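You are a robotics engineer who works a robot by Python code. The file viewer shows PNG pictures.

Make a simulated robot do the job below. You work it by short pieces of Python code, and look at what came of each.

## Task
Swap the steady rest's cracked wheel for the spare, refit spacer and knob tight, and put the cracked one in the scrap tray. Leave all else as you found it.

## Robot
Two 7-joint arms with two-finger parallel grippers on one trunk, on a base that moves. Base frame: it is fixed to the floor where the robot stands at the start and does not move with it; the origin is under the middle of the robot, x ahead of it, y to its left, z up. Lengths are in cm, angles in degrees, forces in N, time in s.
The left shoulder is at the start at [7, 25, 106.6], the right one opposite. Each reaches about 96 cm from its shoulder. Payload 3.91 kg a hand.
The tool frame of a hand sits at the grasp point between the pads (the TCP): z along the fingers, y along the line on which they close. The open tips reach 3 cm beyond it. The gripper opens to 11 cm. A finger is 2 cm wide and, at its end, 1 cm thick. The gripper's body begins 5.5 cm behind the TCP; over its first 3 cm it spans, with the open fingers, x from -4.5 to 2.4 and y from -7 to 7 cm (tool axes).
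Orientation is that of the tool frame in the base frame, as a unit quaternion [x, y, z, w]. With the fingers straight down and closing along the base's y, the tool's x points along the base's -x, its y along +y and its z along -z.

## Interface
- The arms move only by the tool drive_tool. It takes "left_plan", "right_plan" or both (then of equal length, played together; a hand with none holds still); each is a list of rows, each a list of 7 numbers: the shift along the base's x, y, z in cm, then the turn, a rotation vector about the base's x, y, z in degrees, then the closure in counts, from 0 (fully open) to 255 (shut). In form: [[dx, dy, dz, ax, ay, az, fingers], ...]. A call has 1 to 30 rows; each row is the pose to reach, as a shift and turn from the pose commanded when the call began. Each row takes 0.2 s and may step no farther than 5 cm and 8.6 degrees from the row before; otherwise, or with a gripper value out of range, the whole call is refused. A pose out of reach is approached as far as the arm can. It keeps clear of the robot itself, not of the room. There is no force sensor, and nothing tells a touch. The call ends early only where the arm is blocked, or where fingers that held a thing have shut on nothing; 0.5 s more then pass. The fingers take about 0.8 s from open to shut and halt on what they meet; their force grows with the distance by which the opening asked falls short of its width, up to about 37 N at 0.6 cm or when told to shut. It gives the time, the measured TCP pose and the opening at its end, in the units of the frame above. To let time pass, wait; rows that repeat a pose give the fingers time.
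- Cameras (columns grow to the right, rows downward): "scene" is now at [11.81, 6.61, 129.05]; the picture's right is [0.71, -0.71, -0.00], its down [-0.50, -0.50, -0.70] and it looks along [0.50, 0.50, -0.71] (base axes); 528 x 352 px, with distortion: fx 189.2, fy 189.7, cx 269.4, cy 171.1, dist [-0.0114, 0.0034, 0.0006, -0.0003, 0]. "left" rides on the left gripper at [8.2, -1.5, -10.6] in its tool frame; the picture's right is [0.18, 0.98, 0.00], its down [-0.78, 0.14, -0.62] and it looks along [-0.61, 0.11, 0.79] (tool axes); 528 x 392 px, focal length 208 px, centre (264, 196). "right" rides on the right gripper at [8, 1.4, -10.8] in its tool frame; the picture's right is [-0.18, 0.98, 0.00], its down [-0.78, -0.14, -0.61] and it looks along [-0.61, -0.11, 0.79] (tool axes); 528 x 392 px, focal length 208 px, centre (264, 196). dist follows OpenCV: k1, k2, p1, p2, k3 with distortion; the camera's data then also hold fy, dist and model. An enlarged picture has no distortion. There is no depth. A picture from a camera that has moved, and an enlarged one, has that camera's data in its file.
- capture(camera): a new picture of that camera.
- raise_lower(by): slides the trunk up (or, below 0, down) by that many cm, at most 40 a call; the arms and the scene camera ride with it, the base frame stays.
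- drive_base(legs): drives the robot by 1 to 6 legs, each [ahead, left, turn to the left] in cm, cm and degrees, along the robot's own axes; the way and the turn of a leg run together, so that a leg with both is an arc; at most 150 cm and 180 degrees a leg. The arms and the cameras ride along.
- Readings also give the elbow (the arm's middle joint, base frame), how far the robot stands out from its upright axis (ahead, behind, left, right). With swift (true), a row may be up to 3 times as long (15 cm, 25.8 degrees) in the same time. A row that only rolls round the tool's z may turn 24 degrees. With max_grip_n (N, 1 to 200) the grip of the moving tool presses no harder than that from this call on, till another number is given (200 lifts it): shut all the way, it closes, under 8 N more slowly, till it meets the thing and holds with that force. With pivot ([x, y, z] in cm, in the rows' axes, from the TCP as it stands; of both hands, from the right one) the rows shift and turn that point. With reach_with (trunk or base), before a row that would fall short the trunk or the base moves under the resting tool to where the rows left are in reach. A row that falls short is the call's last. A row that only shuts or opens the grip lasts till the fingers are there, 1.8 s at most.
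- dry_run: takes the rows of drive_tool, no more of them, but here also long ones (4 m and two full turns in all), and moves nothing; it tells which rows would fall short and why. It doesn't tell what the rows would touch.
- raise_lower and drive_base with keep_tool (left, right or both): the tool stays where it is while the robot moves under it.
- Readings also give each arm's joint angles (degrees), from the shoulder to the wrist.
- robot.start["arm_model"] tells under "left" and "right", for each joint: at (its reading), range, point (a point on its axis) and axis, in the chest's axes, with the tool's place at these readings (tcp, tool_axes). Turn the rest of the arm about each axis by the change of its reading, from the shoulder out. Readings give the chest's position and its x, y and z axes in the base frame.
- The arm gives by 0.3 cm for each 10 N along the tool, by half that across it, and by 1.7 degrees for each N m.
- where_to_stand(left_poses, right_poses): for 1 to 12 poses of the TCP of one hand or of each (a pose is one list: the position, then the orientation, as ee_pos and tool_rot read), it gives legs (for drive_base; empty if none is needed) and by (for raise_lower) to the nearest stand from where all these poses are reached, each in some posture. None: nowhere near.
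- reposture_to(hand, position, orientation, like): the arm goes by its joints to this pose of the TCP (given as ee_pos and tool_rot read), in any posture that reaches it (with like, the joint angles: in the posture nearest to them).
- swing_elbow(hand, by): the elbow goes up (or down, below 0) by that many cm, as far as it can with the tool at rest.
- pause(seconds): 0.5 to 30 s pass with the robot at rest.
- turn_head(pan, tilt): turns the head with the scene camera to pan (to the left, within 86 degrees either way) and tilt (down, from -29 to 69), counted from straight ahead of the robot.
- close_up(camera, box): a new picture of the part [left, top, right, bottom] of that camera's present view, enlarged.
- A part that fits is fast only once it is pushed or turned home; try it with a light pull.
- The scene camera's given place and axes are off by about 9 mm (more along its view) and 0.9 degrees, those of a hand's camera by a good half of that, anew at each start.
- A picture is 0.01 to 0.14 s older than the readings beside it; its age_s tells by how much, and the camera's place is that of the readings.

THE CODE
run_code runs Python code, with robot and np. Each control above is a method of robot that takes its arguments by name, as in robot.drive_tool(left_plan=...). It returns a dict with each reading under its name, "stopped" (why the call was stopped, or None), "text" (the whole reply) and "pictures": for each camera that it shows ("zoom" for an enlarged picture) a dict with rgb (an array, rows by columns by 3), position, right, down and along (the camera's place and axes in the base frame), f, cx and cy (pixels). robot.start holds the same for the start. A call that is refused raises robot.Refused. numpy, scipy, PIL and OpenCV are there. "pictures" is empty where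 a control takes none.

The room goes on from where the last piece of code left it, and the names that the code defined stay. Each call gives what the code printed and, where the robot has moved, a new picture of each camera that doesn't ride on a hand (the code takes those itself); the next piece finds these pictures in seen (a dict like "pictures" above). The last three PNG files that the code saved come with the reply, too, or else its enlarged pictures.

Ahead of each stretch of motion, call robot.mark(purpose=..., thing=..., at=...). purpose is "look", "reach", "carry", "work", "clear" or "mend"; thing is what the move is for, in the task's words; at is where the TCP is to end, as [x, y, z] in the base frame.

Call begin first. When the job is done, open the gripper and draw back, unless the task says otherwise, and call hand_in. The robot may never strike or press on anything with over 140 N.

Request:
begin()

```text
The code runs in /workdir/runs/start0.
t: 0.0
left_ee_pos: [44.23, 54.34, 106.71]
left_tool_rot: [-0.001, 1.0, -0.001, -0.001]
left_width: 10.99
left_joint angles: [4.1, 111.9, 6.6, 103.7, 113.9, -94.7, 15.3]
left_elbow: [7.86, 62.01, 122.11]
right_ee_pos: [53.61, 0.28, 99.88]
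right_tool_rot: [0.001, 1.0, 0.0, 0.0]
right_width: 11.01
right_joint angles: [101.4, 18.4, -85.5, 96.9, -78.3, 96.6, -100.3]
right_elbow: [44.63, -35.93, 114.56]
trunk travel left (down, up): [-50.1, 43.9]
robot x, y, heading: [-0.38, 0.08, 0.1]
stands out: [58.2, 29.0, 70.0, 42.0]
chest position: [0.29, 0.2, 106.54]
chest axes: [[1.0, 0.0, -0.0033], [0.0, 1.0, -0.0017], [0.0033, 0.0017, 1.0]]
head pan, tilt: [45.0, 45.0]
at 0 s; pictures: scene
```

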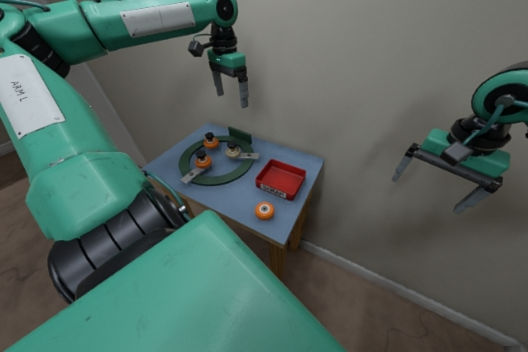

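```python
from PIL import Image
import cv2
print(robot.start.keys())
p=robot.start['pictures']['scene']
print({k:v for k,v in p.items() if k!='rgb'})
r=robot.close_up(camera='scene',box=[140,100,340,250])
print(r['text'])
z=r['pictures']['zoom']; print({k:v for k,v in z.items() if k!='rgb'}, z['rgb'].shape)
Image.fromarray(z['rgb']).save('a.png')
r=robot.close_up(camera='scene',box=[175,120,265,190])
z2=r['pictures']['zoom']
Image.fromarray(z2['rgb']).save('b.png')
l=robot.capture(camera='left')['pictures']['left']
Image.fromarray(l['rgb']).save('c.png')
print(robot.start['arm_model'])
```

```text
dict_keys(['stopped', 'text', 't', 'left_ee_pos', 'left_tool_rot', 'left_width', 'left_joint angles', 'left_elbow', 'right_ee_pos', 'right_tool_rot', 'right_width', 'right_joint angles', 'right_elbow', 'trunk travel left (down, up)', 'robot x, y, heading', 'stands out', 'chest position', 'chest axes', 'head pan, tilt', 'pictures', 'arm_model'])
{'position': array([ 11.81,   6.61, 129.05]), 'right': array([ 0.7071, -0.7071, -0.0011]), 'down': array([-0.5021, -0.5009, -0.705 ]), 'along': array([ 0.498 ,  0.499 , -0.7092]), 'f': 189.2, 'cx': 269.4, 'cy': 171.1, 'fy': 189.7, 'dist': array([-0.0114,  0.0034,  0.0006, -0.0003,  0.    ]), 'model': 'radial', 'age_s': 0.023}
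2.35 times; it has an f, cx and cy of its own
{'position': array([ 11.81,   6.61, 129.05]), 'right': array([ 0.7071, -0.7071, -0.0011]), 'down': array([-0.5021, -0.5009, -0.705 ]), 'along': array([ 0.498 ,  0.499 , -0.7092]), 'f': 445.4, 'cx': 333.7, 'cy': 168.0, 'age_s': 0.023} (354, 528, 3)
{'left': {'at': [4.14, 111.94, 6.64, 103.74, 113.86, -94.74, 15.31], 'range': [[-66.0, 170.0], [-23.0, 147.0], [-147.0, 147.0], [2.0, 144.0], [-164.0, 164.0], [-115.0, 115.0], [-172.0, 172.0]], 'point': [[6.65, 17.26, 0.08], [6.65, 24.82, 0.1], [6.31, 35.94, 4.59], [7.49, 61.81, 15.43], [19.28, 60.48, 17.28], [43.46, 53.88, 19.49], [43.49, 53.89, 13.99]], 'axis': [[0.0, -1.0, -0.0017], [0.9972, -0.0001, 0.0754], [0.0282, -0.9269, -0.3742], [0.1848, 0.3727, -0.9094], [-0.961, 0.2623, -0.0877], [-0.263, -0.9648, -0.004], [-0.006, -0.0025, 1.0]], 'slides': [False, False, False, False, False, False, False], 'tcp': [43.57, 53.93, 0.49], 'tool_axes': [[-1.0, -0.001, -0.006], [-0.0011, 1.0, 0.0025], [0.006, 0.0025, -1.0]]}, 'right': {'at': [101.41, 18.39, -85.46, 96.92, -78.33, 96.55, -100.3], 'range': [[-66.0, 170.0], [-23.0, 147.0], [-147.0, 147.0], [2.0, 144.0], [-164.0, 164.0], [-115.0, 115.0], [-172.0, 172.0]], 'point': [[6.65, -17.62, 0.02], [6.65, -25.18, 0.01], [17.81, -28.97, 2.29], [44.42, -35.92, 7.91], [48.44, -24.76, 9.72], [52.92, -0.18, 12.7], [52.96, -0.16, 7.2]], 'axis': [[0.0, -1.0, -0.0017], [0.201, 0.0017, -0.9796], [0.9296, -0.3158, 0.1902], [-0.2249, -0.0768, 0.9714], [0.1781, 0.9769, 0.1184], [-0.9837, 0.1799, -0.0052], [0.0059, 0.0034, -1.0]], 'slides': [False, False, False, False, False, False, False], 'tcp': [53.04, -0.11, -6.3], 'tool_axes': [[-1.0, 0.0012, -0.0059], [0.0012, 1.0, 0.0034], [0.0059, 0.0034, -1.0]]}}
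at 0 s; pictures: a.png, b.png, c.png
```

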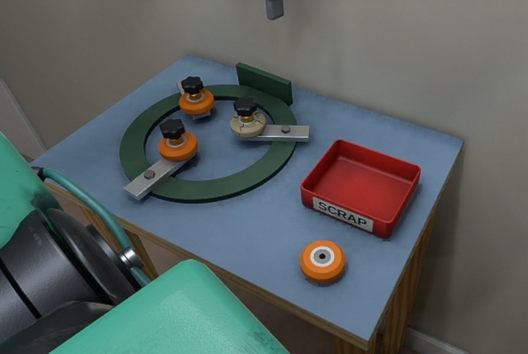

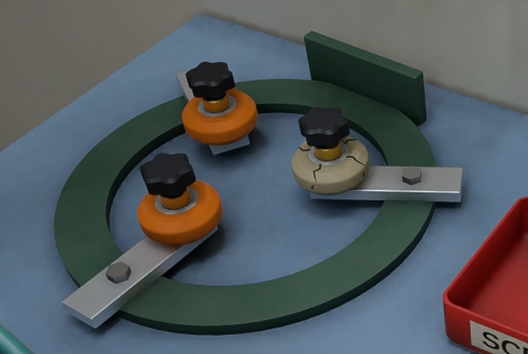

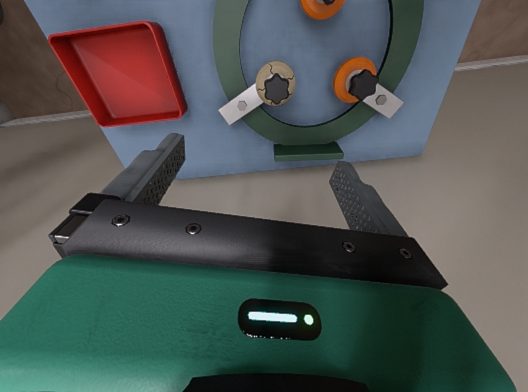

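```python
def cu(cam,box,name=None):
    z=robot.close_up(camera=cam,box=box)['pictures']['zoom']
    if name: Image.fromarray(z['rgb']).resize((z['rgb'].shape[1]*2,z['rgb'].shape[0]*2),Image.LANCZOS).save(name)
    return z
def info(z): print({k:v for k,v in z.items() if k!='rgb'}, z['rgb'].shape)
S1=cu('scene',[208,132,262,168],'a.png'); info(S1)
L1=cu('left',[232,52,320,117],'b.png'); info(L1)
S2=cu('scene',[238,192,292,228],'c.png'); info(S2)
L0=robot.capture(camera='left')['pictures']['left']; info(L0)
R0=robot.capture(camera='right')['pictures']['right']; info(R0)
```

```text
{'position': array([ 11.81,   6.61, 129.05]), 'right': array([ 0.7071, -0.7071, -0.0011]), 'down': array([-0.5021, -0.5009, -0.705 ]), 'along': array([ 0.498 ,  0.499 , -0.7092]), 'f': 1847.3, 'cx': 600.1, 'cy': 383.0, 'age_s': 0.023} (354, 528, 3)
{'position': array([ 36.1 ,  52.85, 117.14]), 'right': array([-0.1807,  0.9835, -0.0022]), 'down': array([0.7762, 0.144 , 0.6138]), 'along': array([ 0.6041,  0.1092, -0.7895]), 'f': 1248.6, 'cx': 192.0, 'cy': 865.0, 'age_s': 0.021} (392, 528, 3)
{'position': array([ 11.81,   6.61, 129.05]), 'right': array([ 0.7071, -0.7071, -0.0011]), 'down': array([-0.5021, -0.5009, -0.705 ]), 'along': array([ 0.498 ,  0.499 , -0.7092]), 'f': 1850.2, 'cx': 307.0, 'cy': -202.8, 'age_s': 0.023} (354, 528, 3)
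{'position': array([ 36.1 ,  52.85, 117.14]), 'right': array([-0.1807,  0.9835, -0.0022]), 'down': array([0.7762, 0.144 , 0.6138]), 'along': array([ 0.6041,  0.1092, -0.7895]), 'f': 208.1, 'cx': 264.0, 'cy': 196.0, 'age_s': 0.021} (392, 528, 3)
{'position': array([ 45.64,   1.76, 110.76]), 'right': array([1.788e-01, 9.839e-01, 1.000e-04]), 'down': array([ 0.776 , -0.1411,  0.6147]), 'along': array([ 0.6048, -0.1099, -0.7888]), 'f': 208.1, 'cx': 264.0, 'cy': 196.0, 'age_s': 0.018} (392, 528, 3)
at 0 s; pictures: a.png, b.png, c.png
```

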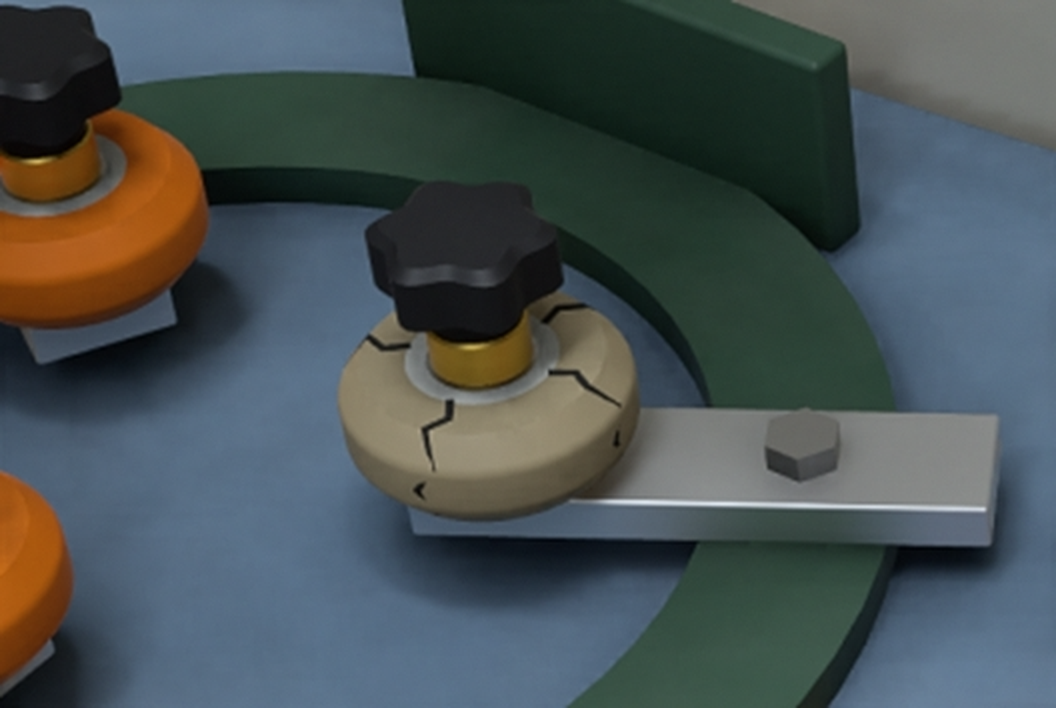

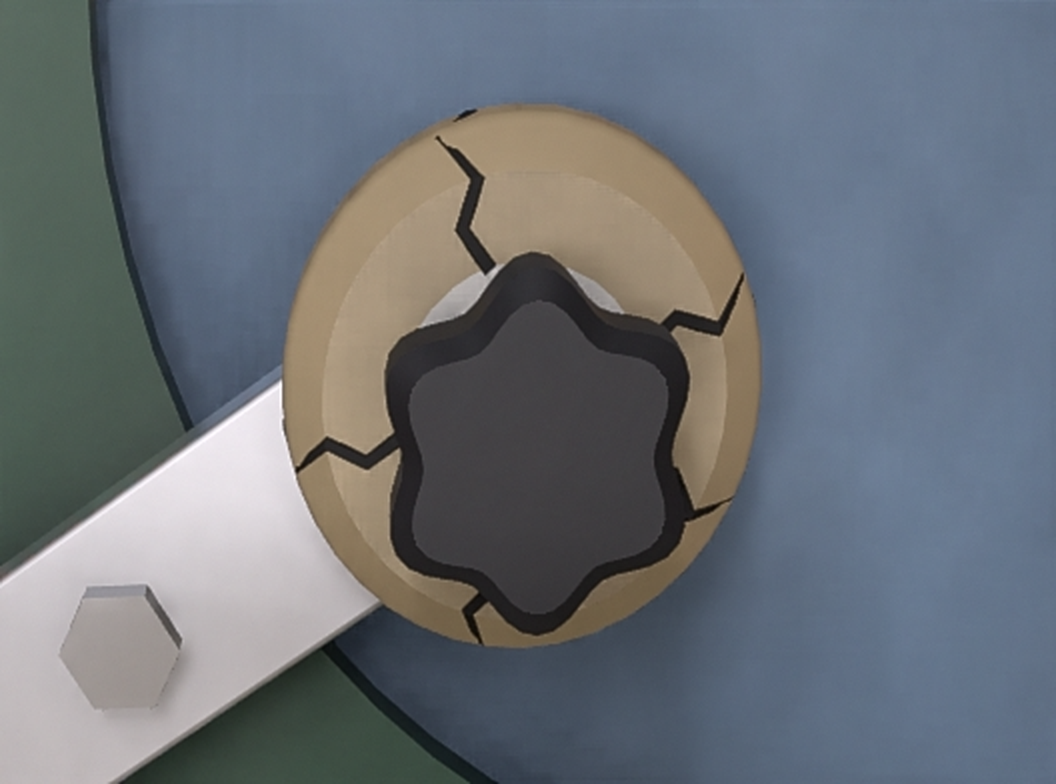

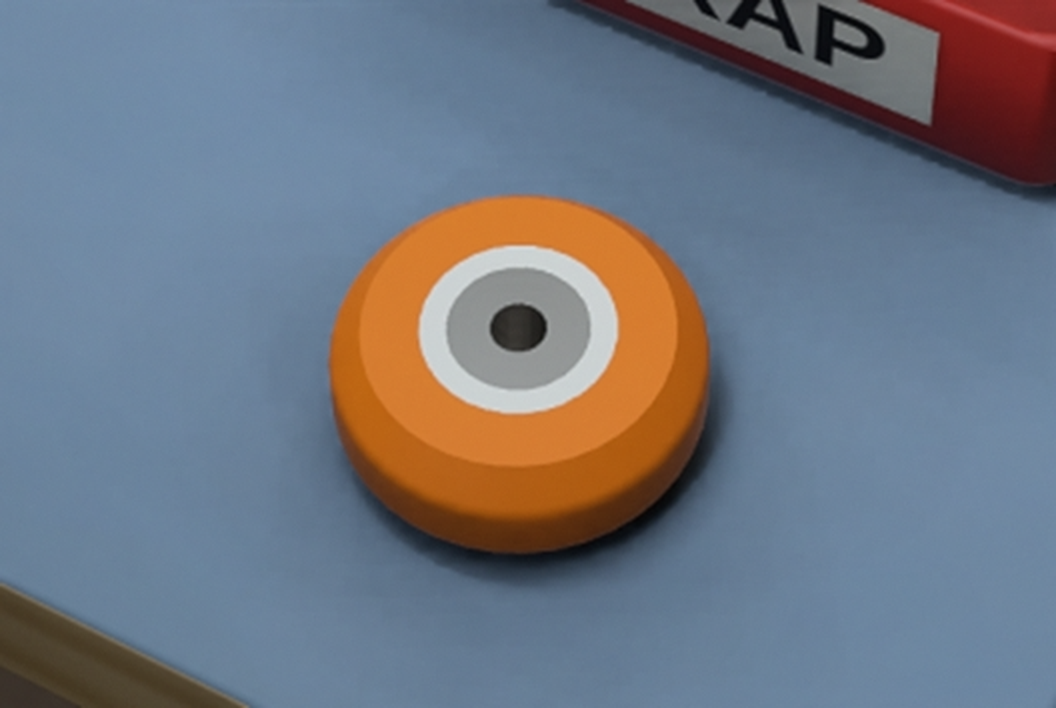

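```python
from scipy.spatial.transform import Rotation as Rot
np.set_printoptions(precision=3,suppress=True,linewidth=150)
def ray(p,u,v):
    if 'dist' in p and p.get('dist') is not None:
        K=np.array([[p['f'],0,p['cx']],[0,p['fy'],p['cy']],[0,0,1.]])
        x,y=cv2.undistortPoints(np.array([[[u,v]]],float),K,np.array(p['dist'],float))[0,0]
    else:
        x=(u-p['cx'])/p['f']; y=(v-p['cy'])/p['f']
    d=np.array(p['along'])+x*np.array(p['right'])+y*np.array(p['down'])
    return np.array(p['position'],float),d/np.linalg.norm(d)
def tri(*rs):
    A=np.zeros((3,3));b=np.zeros(3)
    for o,d in rs:
        M=np.eye(3)-np.outer(d,d);A+=M;b+=M@o
    x=np.linalg.solve(A,b)
    return x,[round(float(np.linalg.norm(np.cross(x-o,d))),3) for o,d in rs]
def onz(p,u,v,z):
    o,d=ray(p,u,v); return o+d*(z-o[2])/d[2]
def proj(p,X):
    d=np.array(X,float)-p['position']; zz=d@p['along']
    return np.stack([p['cx']+p['f']*(d@p['right'])/zz,p['cy']+p.get('fy',p['f'])*(d@p['down'])/zz],-1)
print('knob',tri(ray(S1,232,113),ray(L1,269.5,228.5)))
print('bolt',tri(ray(S1,401,216.5),ray(L1,60,326.5)))
print('crack',tri(ray(S1,427/2,431/2),ray(L1,477/2,179/2)))
Lb=cu('left',[30,0,270,180],'a.png');Lc=cu('left',[220,0,460,180],'b.png')
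Image.fromarray(z['rgb']).resize((1056,708),Image.LANCZOS).save('c.png')
Sz=z
```

```text
knob (array([41.357, 55.47 , 87.522]), [0.044, 0.044])
bolt (array([45.392, 51.042, 82.799]), [0.111, 0.111])
crack (array([39.244, 54.462, 84.441]), [0.085, 0.085])
at 0 s; pictures: a.png, b.png, c.png
```

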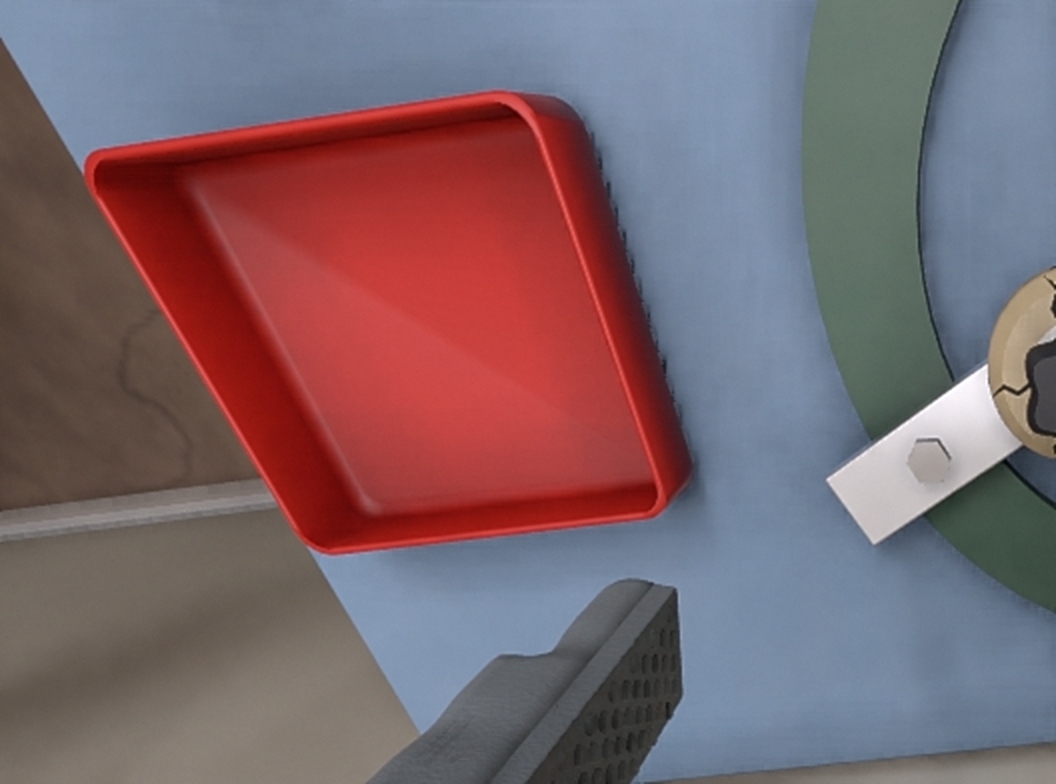

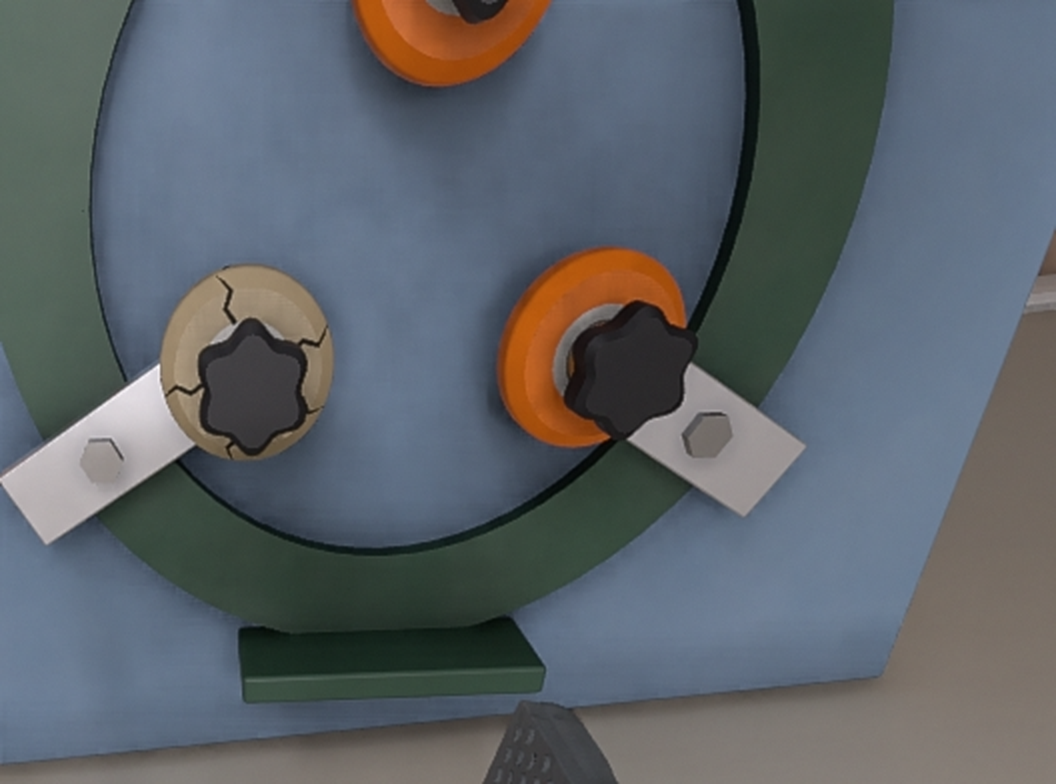

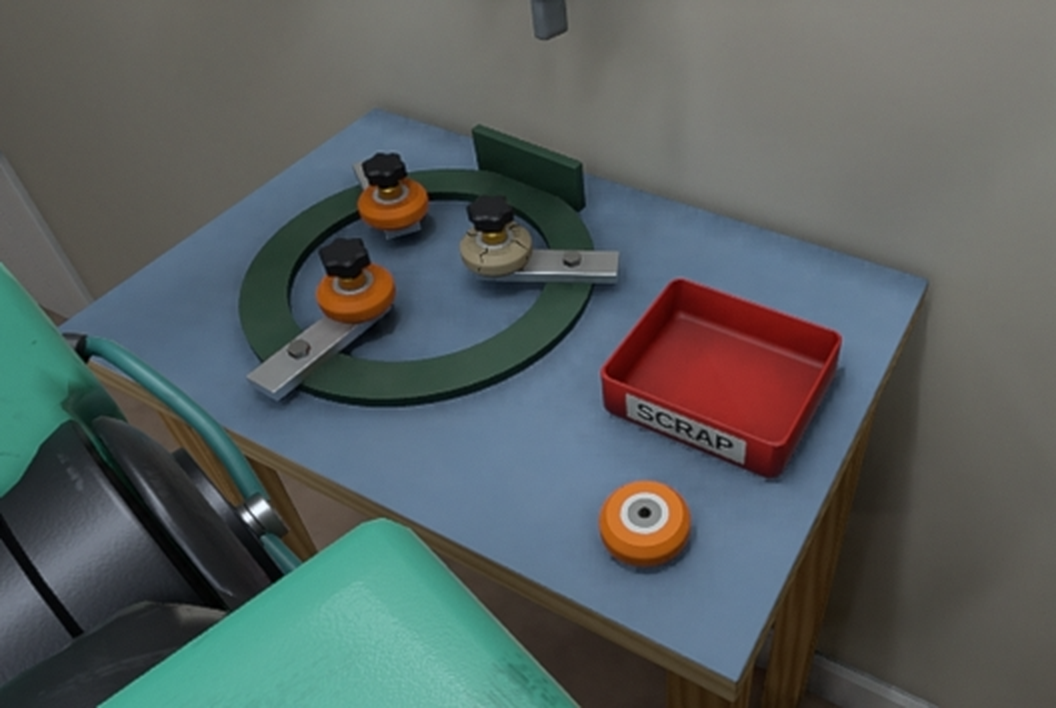

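```python
def T2(a,pa,b,pb): return tri(ray(a,pa[0]/2,pa[1]/2),ray(b,pb[0]/2,pb[1]/2))
print('table corner',T2(Sz,(375,109),Lc,(885,676)))
print('knob2',T2(Sz,(384,165),Lc,(641,368)))
print('plate top L',T2(Sz,(477,125),Lc,(541,690)), T2(Sz,(582,162),Lc,(246,700)))
print('arm end',T2(Sz,(619,252),Lb,(875,544)),T2(Sz,(618,274),Lb,(827,481)))
print('tray',T2(Sz,(678,280),Lb,(660,514)),T2(Sz,(841,333),Lb,(315,551)),T2(Sz,(602,372),Lb,(520,95)),T2(Sz,(780,447),Lb,(88,158)))
for zt in (79.5,80,80.5):
    print(zt,[onz(Sz,u/2,v/2,zt) for u,v in [(375,109),(928,279),(738,682),(60,326)]])
    print('spare',onz(S2,518/2,327/2,zt+2.4), np.linalg.norm(onz(S2,330/2,370/2,zt+1.2)-onz(S2,710/2,370/2,zt+1.2)), 'hole',np.linalg.norm(onz(S2,490/2,327/2,zt+2.4)-onz(S2,547/2,327/2,zt+2.4)))
print('knob3',onz(Sz,344/2,252/2,87.5))
print('knob dims',np.linalg.norm(onz(L1,535/2,252/2,86.5)-onz(L1,537/2,634/2,87.2)),np.linalg.norm(onz(L1,399/2,455/2,87.)-onz(L1,675/2,455/2,87.)))
print('wheel',np.linalg.norm(onz(L1,283/2,385/2,83.5)-onz(L1,762/2,375/2,83.5)))
for pt in [(540,300),(664,376),(665,534),(539,614),(414,539),(411,381)]:
    q=onz(L1,pt[0]/2,pt[1]/2,87.52)-np.array([41.357,55.47,87.52]);print(q,np.degrees(np.arctan2(q[1],q[0])),np.linalg.norm(q))
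# vertical profile along the near side in S1
K=np.array([41.357,55.47,87.52])
def near_z(p,u,v,c,rad):
    o,d=ray(p,u,v); a=d[:2]@d[:2]; oc=o[:2]-c[:2]; b=2*oc@d[:2]; cc=oc@oc-rad**2
    t=(-b-np.sqrt(max(b*b-4*a*cc,0)))/(2*a); return o+t*d
print('spacer width',np.linalg.norm(onz(S1,427/2,350/2,85)-onz(S1,532/2,345/2,85)))
for nm,u,v,rad in [('spacer bottom',485,389,1.0),('spacer top',480,345,1.0),('knob lobes bottom',500,335,1.9),('wheel bottom',500,518,3)]:
    print(nm,near_z(S1,u/2,v/2,K,rad))
```

```text
table corner (array([49.073, 87.438, 79.164]), [0.178, 0.178])
knob2 (array([38.805, 66.619, 87.101]), [0.034, 0.034])
plate top L (array([50.048, 69.285, 84.84 ]), [0.231, 0.231]) (array([52.634, 57.836, 85.02 ]), [0.095, 0.095])
arm end (array([48.936, 49.3  , 82.121]), [0.095, 0.095]) (array([46.96 , 47.343, 82.129]), [0.048, 0.048])
tray (array([48.416, 41.905, 84.103]), [0.201, 0.201]) (array([52.092, 29.515, 84.426]), [0.036, 0.036]) (array([37.537, 38.761, 84.382]), [0.058, 0.058]) (array([41.27 , 26.159, 84.19 ]), [0.066, 0.066])
79.5 [array([48.688, 87.018, 79.5  ]), array([66.773, 30.787, 79.5  ]), array([29.905, 19.13 , 79.5  ]), array([13.33 , 76.405, 79.5  ])]
spare [32.934 29.841 81.9  ] 5.794179318189197 hole 0.8557380492724072
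80 [array([48.316, 86.207, 80.   ]), array([66.218, 30.543, 80.   ]), array([29.722, 19.003, 80.   ]), array([13.315, 75.701, 80.   ])]
spare [32.71  29.594 82.4  ] 5.734260193905952 hole 0.8466634146035663
80.5 [array([47.943, 85.395, 80.5  ]), array([65.663, 30.299, 80.5  ]), array([29.54 , 18.877, 80.5  ]), array([13.3  , 74.997, 80.5  ])]
spare [32.486 29.348 82.9  ] 5.674341069622715 hole 0.8375887799347104
knob3 [30.481 58.55  87.5  ]
knob dims 3.731135888553574 3.0195823797835857
wheel 5.750455704410094
[-1.407 -0.331  0.   ] -166.75474693173882 1.4453353088288678
[-0.957  1.111  0.   ] 130.73124982271545 1.4660706448430365
[0.538 1.504 0.   ] 70.32978784196821 1.5976704244164461
[1.592 0.328 0.   ] 11.64483985055515 1.6250358328871997
[ 1.085 -1.188  0.   ] -47.58120195399757 1.6087390694852024
[-0.426 -1.509  0.   ] -105.77387483515488 1.5682304118890378
spacer width 1.975396566011463
spacer bottom [40.69  54.725 84.433]
spacer top [40.73  54.691 85.491]
knob lobes bottom [40.604 53.726 86.343]
wheel bottom [39.536 53.086 82.92 ]
at 0 s; pictures: none, as the robot has not moved
```

```python
st=robot.start
def pose(r,h='left'): return np.array(r[h+'_ee_pos'],float),Rot.from_quat(r[h+'_tool_rot'])
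P,R=pose(st)
FA=cu('left',[120,120,208,185]);FB=cu('left',[310,150,398,215])
def show(z,name,pts=None,s=2):
    im=cv2.resize(z['rgb'],None,fx=s,fy=s,interpolation=cv2.INTER_CUBIC).copy()
    if pts is not None:
        for X in pts:
            u,v=proj(z,X)*s
            cv2.circle(im,(int(round(u)),int(round(v))),2,(255,0,255),-1)
    Image.fromarray(im).save(name)
pts=[P+R.apply([x,y,zz]) for x in(-1,0,1) for y in(-5.5,5.5) for zz in (3,2,1,0,-1,-2)]
show(FA,'a.png',pts);show(FB,'b.png',pts)
r=robot.capture(camera='left'); print(r.keys(), r['text'])
print(R.inv().apply(L0['position']-P),R.inv().apply(np.array([L0['right'],L0['down'],L0['along']])))
```

```text
dict_keys(['stopped', 'text', 'taken', 'pictures']) taken
[  8.154  -1.495 -10.411] [[ 0.179  0.984  0.001]
 [-0.775  0.141 -0.616]
 [-0.606  0.11   0.788]]
at 0 s; pictures: a.png, b.png
```

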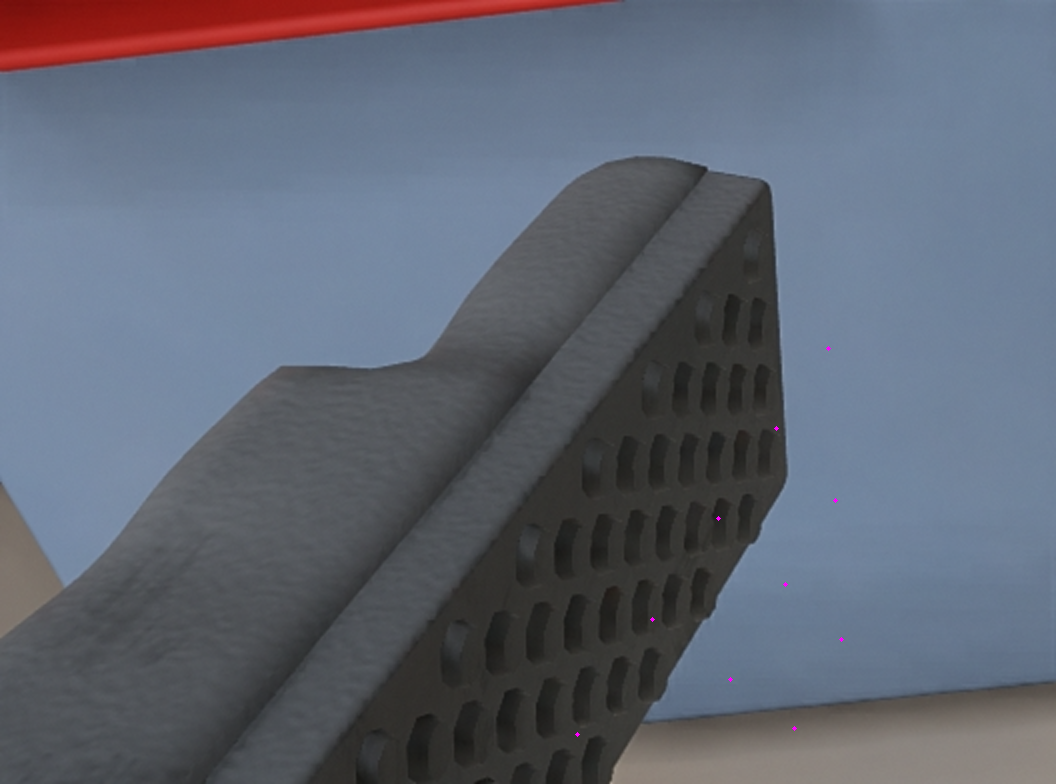

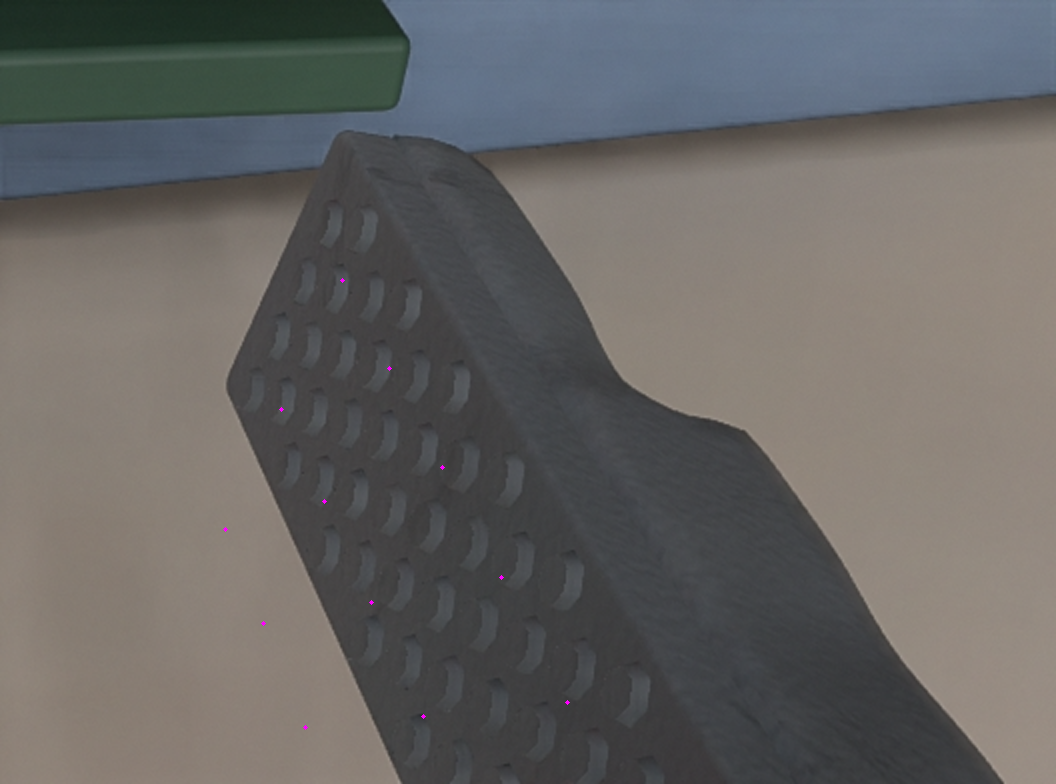

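```python
from scipy.optimize import least_squares
def camR(p): 
    M=np.array([p['right'],p['down'],p['along']]).T
    return Rot.from_matrix(M).as_matrix()
def corr(p,c):
    # c: shift (cam axes) and rotvec (cam axes)
    M=camR(p); q=dict(p); q['position']=np.array(p['position'])+M@c[:3]
    M2=M@Rot.from_rotvec(c[3:6]).as_matrix(); q['right'],q['down'],q['along']=M2.T
    return q
Mt=R.inv().as_matrix()@camR(L0); Ct=np.array([8.18,-1.5,-10.57])
def intool(p):
    q=dict(p); q['position']=Ct; q['right'],q['down'],q['along']=Mt.T; return q
def linedist(p,A,B,uv):
    a,b=proj(p,A),proj(p,B); d=(b-a)/np.linalg.norm(b-a); w=np.array(uv)-a; return d[0]*w[1]-d[1]*w[0]
def fres(c,hw=1.0,zt=3.0,w=5.5):
    a,b=corr(intool(FA),c),corr(intool(FB),c); r=[]
    r+=list(proj(a,[hw,-w,zt])-np.array([771,178])/2); r+=list(proj(a,[-hw,-w,zt])-np.array([788,478])/2)
    r+=list(proj(b,[hw,w,zt])-np.array([340,126])/2); r+=list(proj(b,[-hw,w,zt])-np.array([224,385])/2)
    r.append(linedist(a,[hw,-w,3],[hw,-w,0],np.array([305,784])/2));r.append(linedist(a,[-hw,-w,3],[-hw,-w,0],np.array([610,770])/2))
    r.append(linedist(b,[hw,w,3],[hw,w,0],np.array([725,775])/2));r.append(linedist(b,[-hw,w,3],[-hw,w,0],np.array([401,784])/2))
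    return np.array(r)
def f(x): return np.r_[fres(x[:6],x[6],x[7])/2,x[:3]/0.5,x[3:6]/np.radians(0.4),(x[6]-1)/0.05,(x[7]-3)/0.05]
s=least_squares(f,np.r_[np.zeros(6),1,3]); cL=s.x[:6]
print(s.x[:3],np.degrees(s.x[3:6]),s.x[6:],fres(cL,*s.x[6:]),'tool',Ct+Mt@cL[:3])
print('knob',tri(ray(S1,232,113),ray(corr(L1,cL),269.5,228.5)))
for zz in (87,87.5,88): print(onz(corr(L1,cL),269.5,228.5,zz))
```

```text
[0.077 0.791 0.587] [-0.133  0.25   0.151] [0.963 3.   ] [ 0.125 -0.488  0.051  0.647  0.202  0.337  0.196 -0.597 -0.557  0.73  -0.523  0.053] tool [  7.226  -1.248 -10.594]
knob (array([42.146, 56.101, 86.897]), [0.398, 0.398])
[42.491 55.922 87.   ]
[42.401 55.875 87.5  ]
[42.311 55.828 88.   ]
at 0 s; pictures: none, as the robot has not moved
```

```python
Rdown=Rot.from_quat([0,1,0,0])
def Ry(yaw): return Rot.from_euler('z',yaw,degrees=True)*Rdown
cmd={'p':P.copy(),'yaw':0.0,'g':0.0}
def cnt(w): return float(np.clip(255*(1-w/11.0),0,255))
def plan(wps,vmax=4.0,amax=8.3,ease=True):
    """wps: list of (pos,yaw,grip counts[,rows]); straight legs, returns rows and the end state"""
    rows=[];p0=cmd['p'].copy();y0=cmd['yaw'];p,y,g=p0.copy(),y0,cmd['g']
    for w in wps:
        q=p if w[0] is None else np.array(w[0],float); yy=y if w[1] is None else w[1]; gg=g if w[2] is None else w[2]
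        d=np.linalg.norm(q-p); a=abs(yy-y)
        n=max(1,int(np.ceil(d/vmax)),int(np.ceil(a/(amax if d>1e-9 else 23))))
        if len(w)>3: n=max(n,w[3])
        for i in range(1,n+1):
            t=i/n
            rows.append([*map(float,p+(q-p)*t-p0),0.,0.,float(y+(yy-y)*t-y0),float(g+(gg-g)*t)])
        p,y,g=q,yy,gg
    return rows,{'p':p.copy(),'yaw':y,'g':g}
last=st
def rep(r):
    Pp,Rr=pose(r); e=(Rr*Ry(cmd['yaw']).inv()).as_rotvec(degrees=True)
    print('t',r['t'],'stopped',r['stopped'],'| pos',Pp,'cmd',cmd['p'],'yaw',cmd['yaw'],'roterr',e,'| w',r['left_width'],'| q',r['left_joint angles'])
def go(wps,**kw):
    global last
    pk={k:kw.pop(k) for k in ('vmax','amax') if k in kw}
    rows,end=plan(wps,**pk); assert len(rows)<=30,len(rows)
    r=robot.drive_tool(left_plan=rows,**kw); cmd.update(end); last=r; rep(r)
    if r['stopped']: print(r['text'])
    return r
def dry(wps):
    rows=[[*map(float,np.array(w[0])-cmd['p']),0,0,float(w[1]-cmd['yaw']),0] for w in wps]
    r=robot.dry_run(left_plan=rows); print(r['text']); return r
Kp=np.array([42.45,55.9,88.5])
r=dry([(Kp+[0,0,10],-85),(Kp+[0,0,5],-169),(Kp,-169),(Kp,-69),(Kp,31),(Kp,131),(Kp+[0,0,5],131)])
print(r.keys())
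r=dry([(Kp+[0,0,5],11),([45,34,95],11),([45,34,84],11),([33,30,92],11),([33,30,83],11),([31,42,83],11)])
r=dry([(Kp+[0,0,5],101),([45,34,95],101),([45,34,84],101),([33,30,92],101),([33,30,83],101),([31,42,83],101)])
```

```text
every row is in reach
dict_keys(['stopped', 'text', 'every row is in reach', 'pictures'])
left hand would fall short: row 4, 5, 6 (row 4: joint 4 at its end (1 is at the shoulder); short by 1.3 cm and 0.0 degrees; another posture of the arm reaches the last pose; with reach_with the robot looks for a place from which the rows are in reach)
left hand would fall short: row 4, 5, 6 (row 4: joint 4 at its end (1 is at the shoulder); short by 1.4 cm and 0.0 degrees; another posture of the arm reaches the last pose; with reach_with the robot looks for a place from which the rows are in reach)
at 0 s; pictures: scene
```

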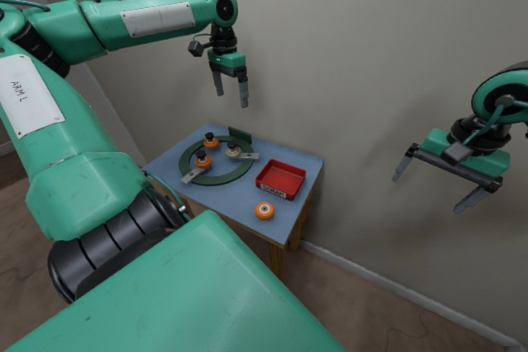

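```python
def ps(p,yaw): return [*map(float,p),*map(float,Ry(yaw).as_quat())]
r=robot.where_to_stand(left_poses=[ps(Kp,11),ps(Kp+[0,0,8],11),ps([45,34,84],11),ps([33,30,90],11),ps([33,30,83],11),ps([33,42,83],11)])
print(r['text'])
r=dry([(Kp+[0,0,5],11),([45,34,95],11),([45,34,84],11),([45,34,90],11),([34,30.3,89],11),([34,30.3,83],11)])
am=st['arm_model']['left']
def fk(q):
    T=np.eye(4);pts=[]
    for i in range(7):
        a=np.array(am['axis'][i]);a/=np.linalg.norm(a);pt=np.array(am['point'][i]);pts.append((T@np.r_[pt,1])[:3])
        M=np.eye(4);M[:3,:3]=Rot.from_rotvec(a*np.radians(q[i]-am['at'][i])).as_matrix();M[:3,3]=pt-M[:3,:3]@pt;T=T@M
    return (T@np.r_[am['tcp'],1])[:3],T[:3,:3]@np.array(am['tool_axes']).T,pts
for j4 in (130,135,140,144):
    q=list(am['at']);q[3]=j4;a,b,pts=fk(q);print(j4,np.linalg.norm(pts[5]-pts[1]))
Image.fromarray(R0['rgb']).save('a.png')
```

```text
legs: [[0.0, -7.5, 0.0]]
by: 0.0
left hand would fall short: row 5, 6 (row 5: joint 4 at its end (1 is at the shoulder); short by 0.5 cm and 0.0 degrees; another posture of the arm reaches the last pose; with reach_with the robot looks for a place from which the rows are in reach)
130 36.27260245476621
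135 33.28140670779337
140 30.22963187309744
144 27.749109524742096
at 0 s; pictures: scene, a.png
```

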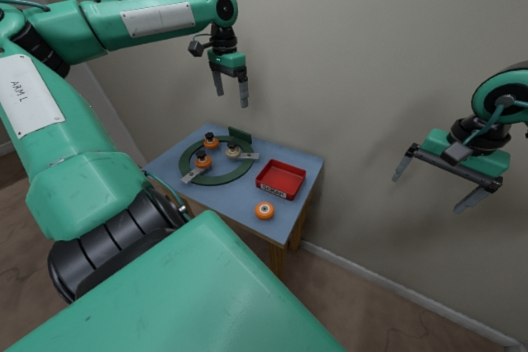

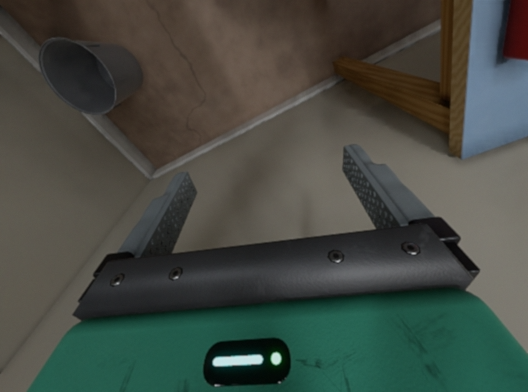

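```python
robot.mark(purpose='reach',thing='knob of the cracked wheel',at=[44.2,46.8,106.7])
r=robot.drive_base(legs=[[0,-7.5,0]]); print(r['text']); last=r
P,R=pose(r)
print((R*Rdown.inv()).as_rotvec(degrees=True))
def cap(cam='left',name=None):
    p=robot.capture(camera=cam)['pictures'][cam]
    if name: Image.fromarray(p['rgb']).resize((1056,p['rgb'].shape[0]*2),Image.LANCZOS).save(name)
    return p
def zoomat(cam,X,name=None,k=6):
    p=cap(cam); H=p['rgb'].shape[0]
    u,v=proj(corr(p,cL) if cam=='left' else p,X)
    w,h=528/k,H/k
    u=np.clip(u,w/2,528-w/2);v=np.clip(v,h/2,H-h/2)
    return cu(cam,[float(u-w/2),float(v-h/2),float(u+w/2),float(v+h/2)],name)
L2f=cap('left','a.png')
L2=zoomat('left',[43,54.5,85],'b.png')
S3=zoomat('scene',[42.4,54.5,85],'c.png',k=9)
```

```text
t: 1.4
left_ee_pos: [44.18, 46.81, 106.73]
left_tool_rot: [-0.001, 1.0, 0.0, -0.002]
left_width: 10.99
left_joint angles: [4.1, 112.0, 6.7, 103.8, 113.9, -94.7, 15.4]
left_elbow: [7.95, 54.56, 121.9]
right_ee_pos: [53.79, -7.16, 99.96]
right_tool_rot: [0.0, 1.0, 0.0, -0.001]
right_width: 11.01
right_joint angles: [101.4, 18.4, -85.5, 96.9, -78.3, 96.6, -100.3]
right_elbow: [44.96, -43.18, 114.47]
trunk travel left (down, up): [-50.1, 43.9]
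robot x, y, heading: [0.19, -7.45, 0.0]
stands out: [58.3, 29.0, 69.9, 42.1]
chest position: [0.35, -7.3, 106.62]
chest axes: [[1.0, 0.0007, -0.0032], [-0.0007, 1.0, -0.0004], [0.0032, 0.0004, 1.0]]
head pan, tilt: [45.0, 45.0]
[0.    0.229 0.115]
at 1 s; pictures: scene, a.png, b.png, c.png
```

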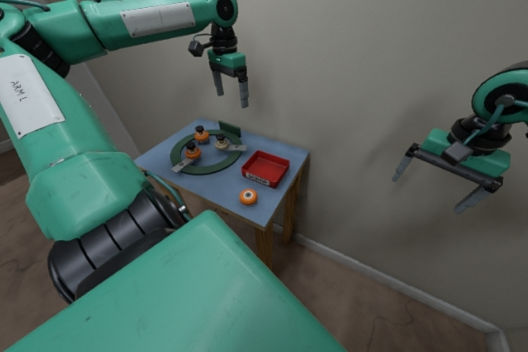

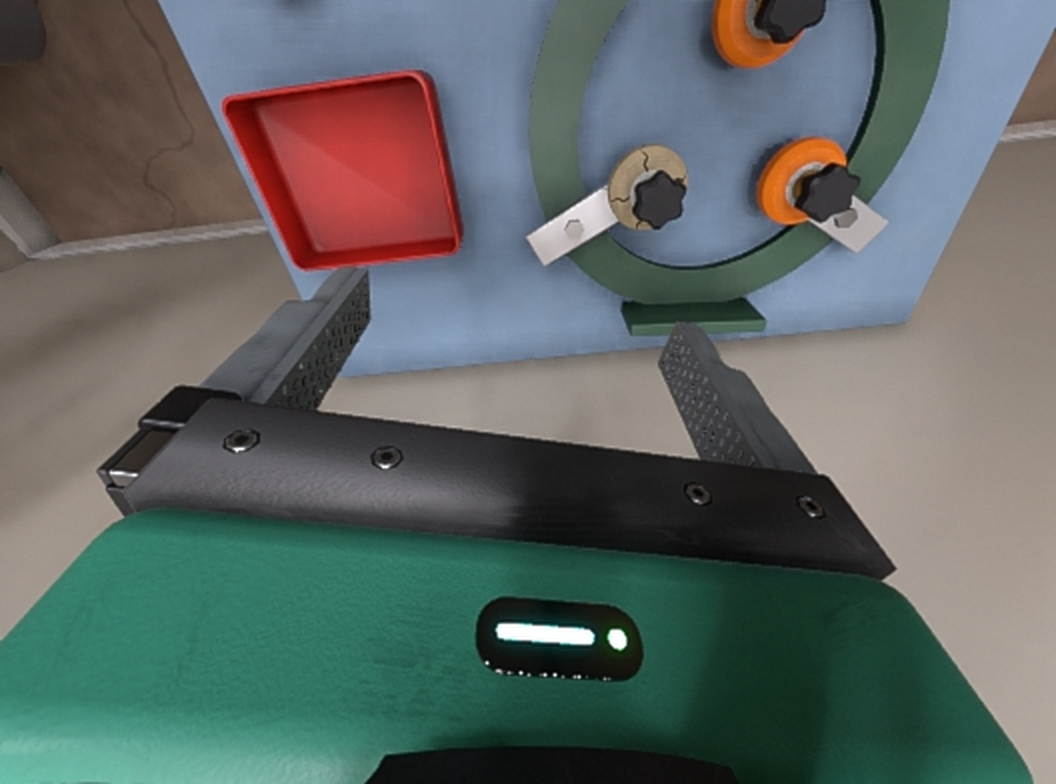

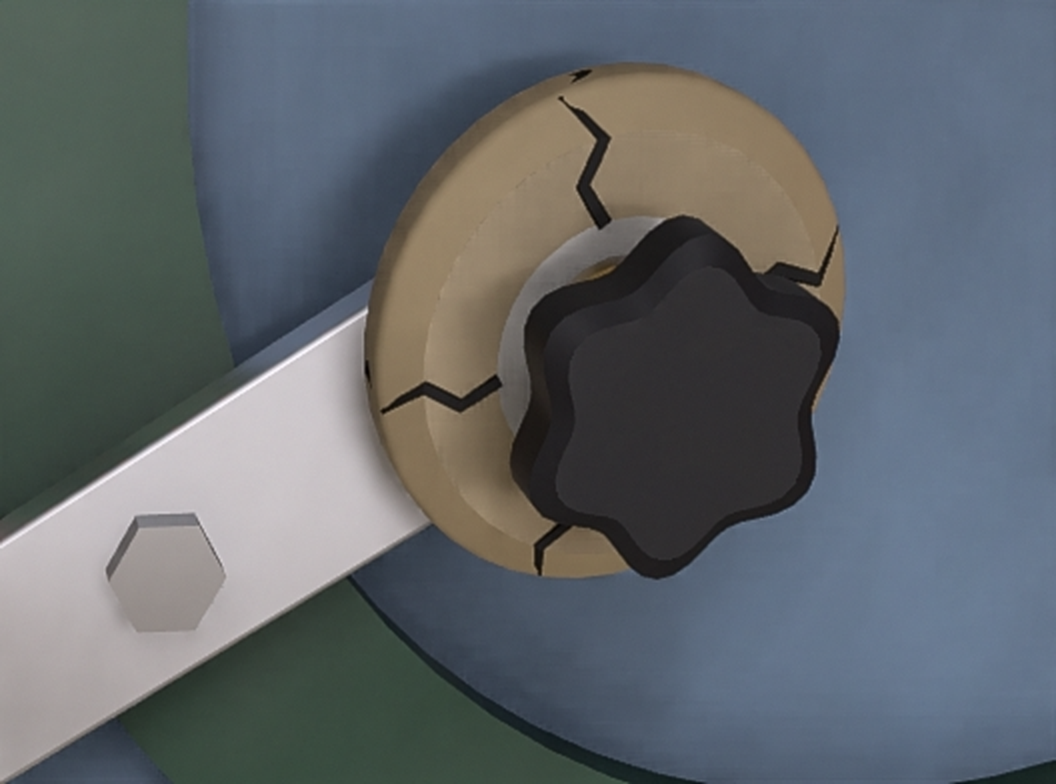

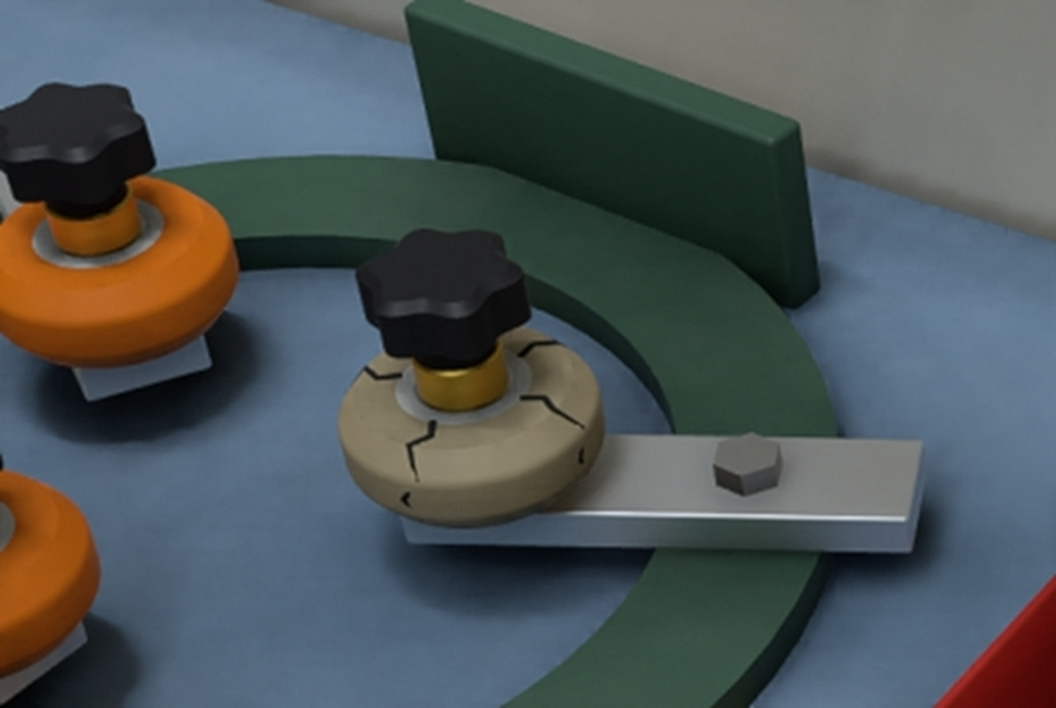

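```python
print('knob',tri(ray(corr(L2,cL),689/2,414/2),ray(corr(L1,cL),269.5,228.5)))
cmd.update(p=np.array([44.2,46.81,106.72]),yaw=0.0,g=0.0)
d=dry([(Kp+[0,0,10],-85),(Kp+[0,0,5],-169),(Kp,-169),(Kp,-69),(Kp,31),(Kp,131),(Kp+[0,0,5],131),([45,34,92],11),([45,34,84],11),([33,30,92],11),([33,30,83],11)])
if d.get('every row is in reach') is not None:
    robot.mark(purpose='reach',thing='knob of the cracked wheel',at=[42.45,55.9,93.0])
    r=go([([42.45,55.9,93.0],-169,cnt(5.6))])
    print(r['text'])
    L3f=cap('left','a.png')
    L3=zoomat('left',[42.45,55.9,85.5],'b.png',k=4)
    S4=zoomat('scene',[42,55.5,87],'c.png',k=9)
```

```text
knob (array([42.579, 55.959, 86.604]), [0.017, 0.017])
every row is in reach
t 7.2 stopped None | pos [42.38 56.04 92.86] cmd [42.45 55.9  93.  ] yaw -169 roterr [-0.125  0.103  0.25 ] | w 5.53 | q [27.0, 102.2, -28.9, 101.1, 100.3, -86.5, -163.7]
t: 7.2
left_ee_pos: [42.38, 56.04, 92.86]
left_tool_rot: [0.995, 0.098, -0.001, 0.001]
left_width: 5.53
left_joint angles: [27.0, 102.2, -28.9, 101.1, 100.3, -86.5, -163.7]
left_elbow: [5.34, 57.29, 113.98]
right_ee_pos: [53.62, -7.05, 99.85]
right_tool_rot: [0.0, 1.0, -0.001, -0.001]
right_width: 11.01
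right_joint angles: [101.4, 18.4, -85.4, 96.8, -78.2, 96.6, -100.4]
right_elbow: [44.96, -43.18, 114.47]
left joints allow a turn about the tool's z of: [0.0, -360.0]
trunk travel left (down, up): [-50.1, 43.9]
robot x, y, heading: [0.19, -7.43, 0.1]
stands out: [58.2, 29.0, 70.9, 42.0]
chest position: [0.28, -7.09, 106.58]
chest axes: [[1.0, 0.001, -0.0031], [-0.001, 1.0, -0.0019], [0.0031, 0.0019, 1.0]]
head pan, tilt: [45.0, 45.0]
at 7 s; pictures: scene, a.png, b.png, c.png
```

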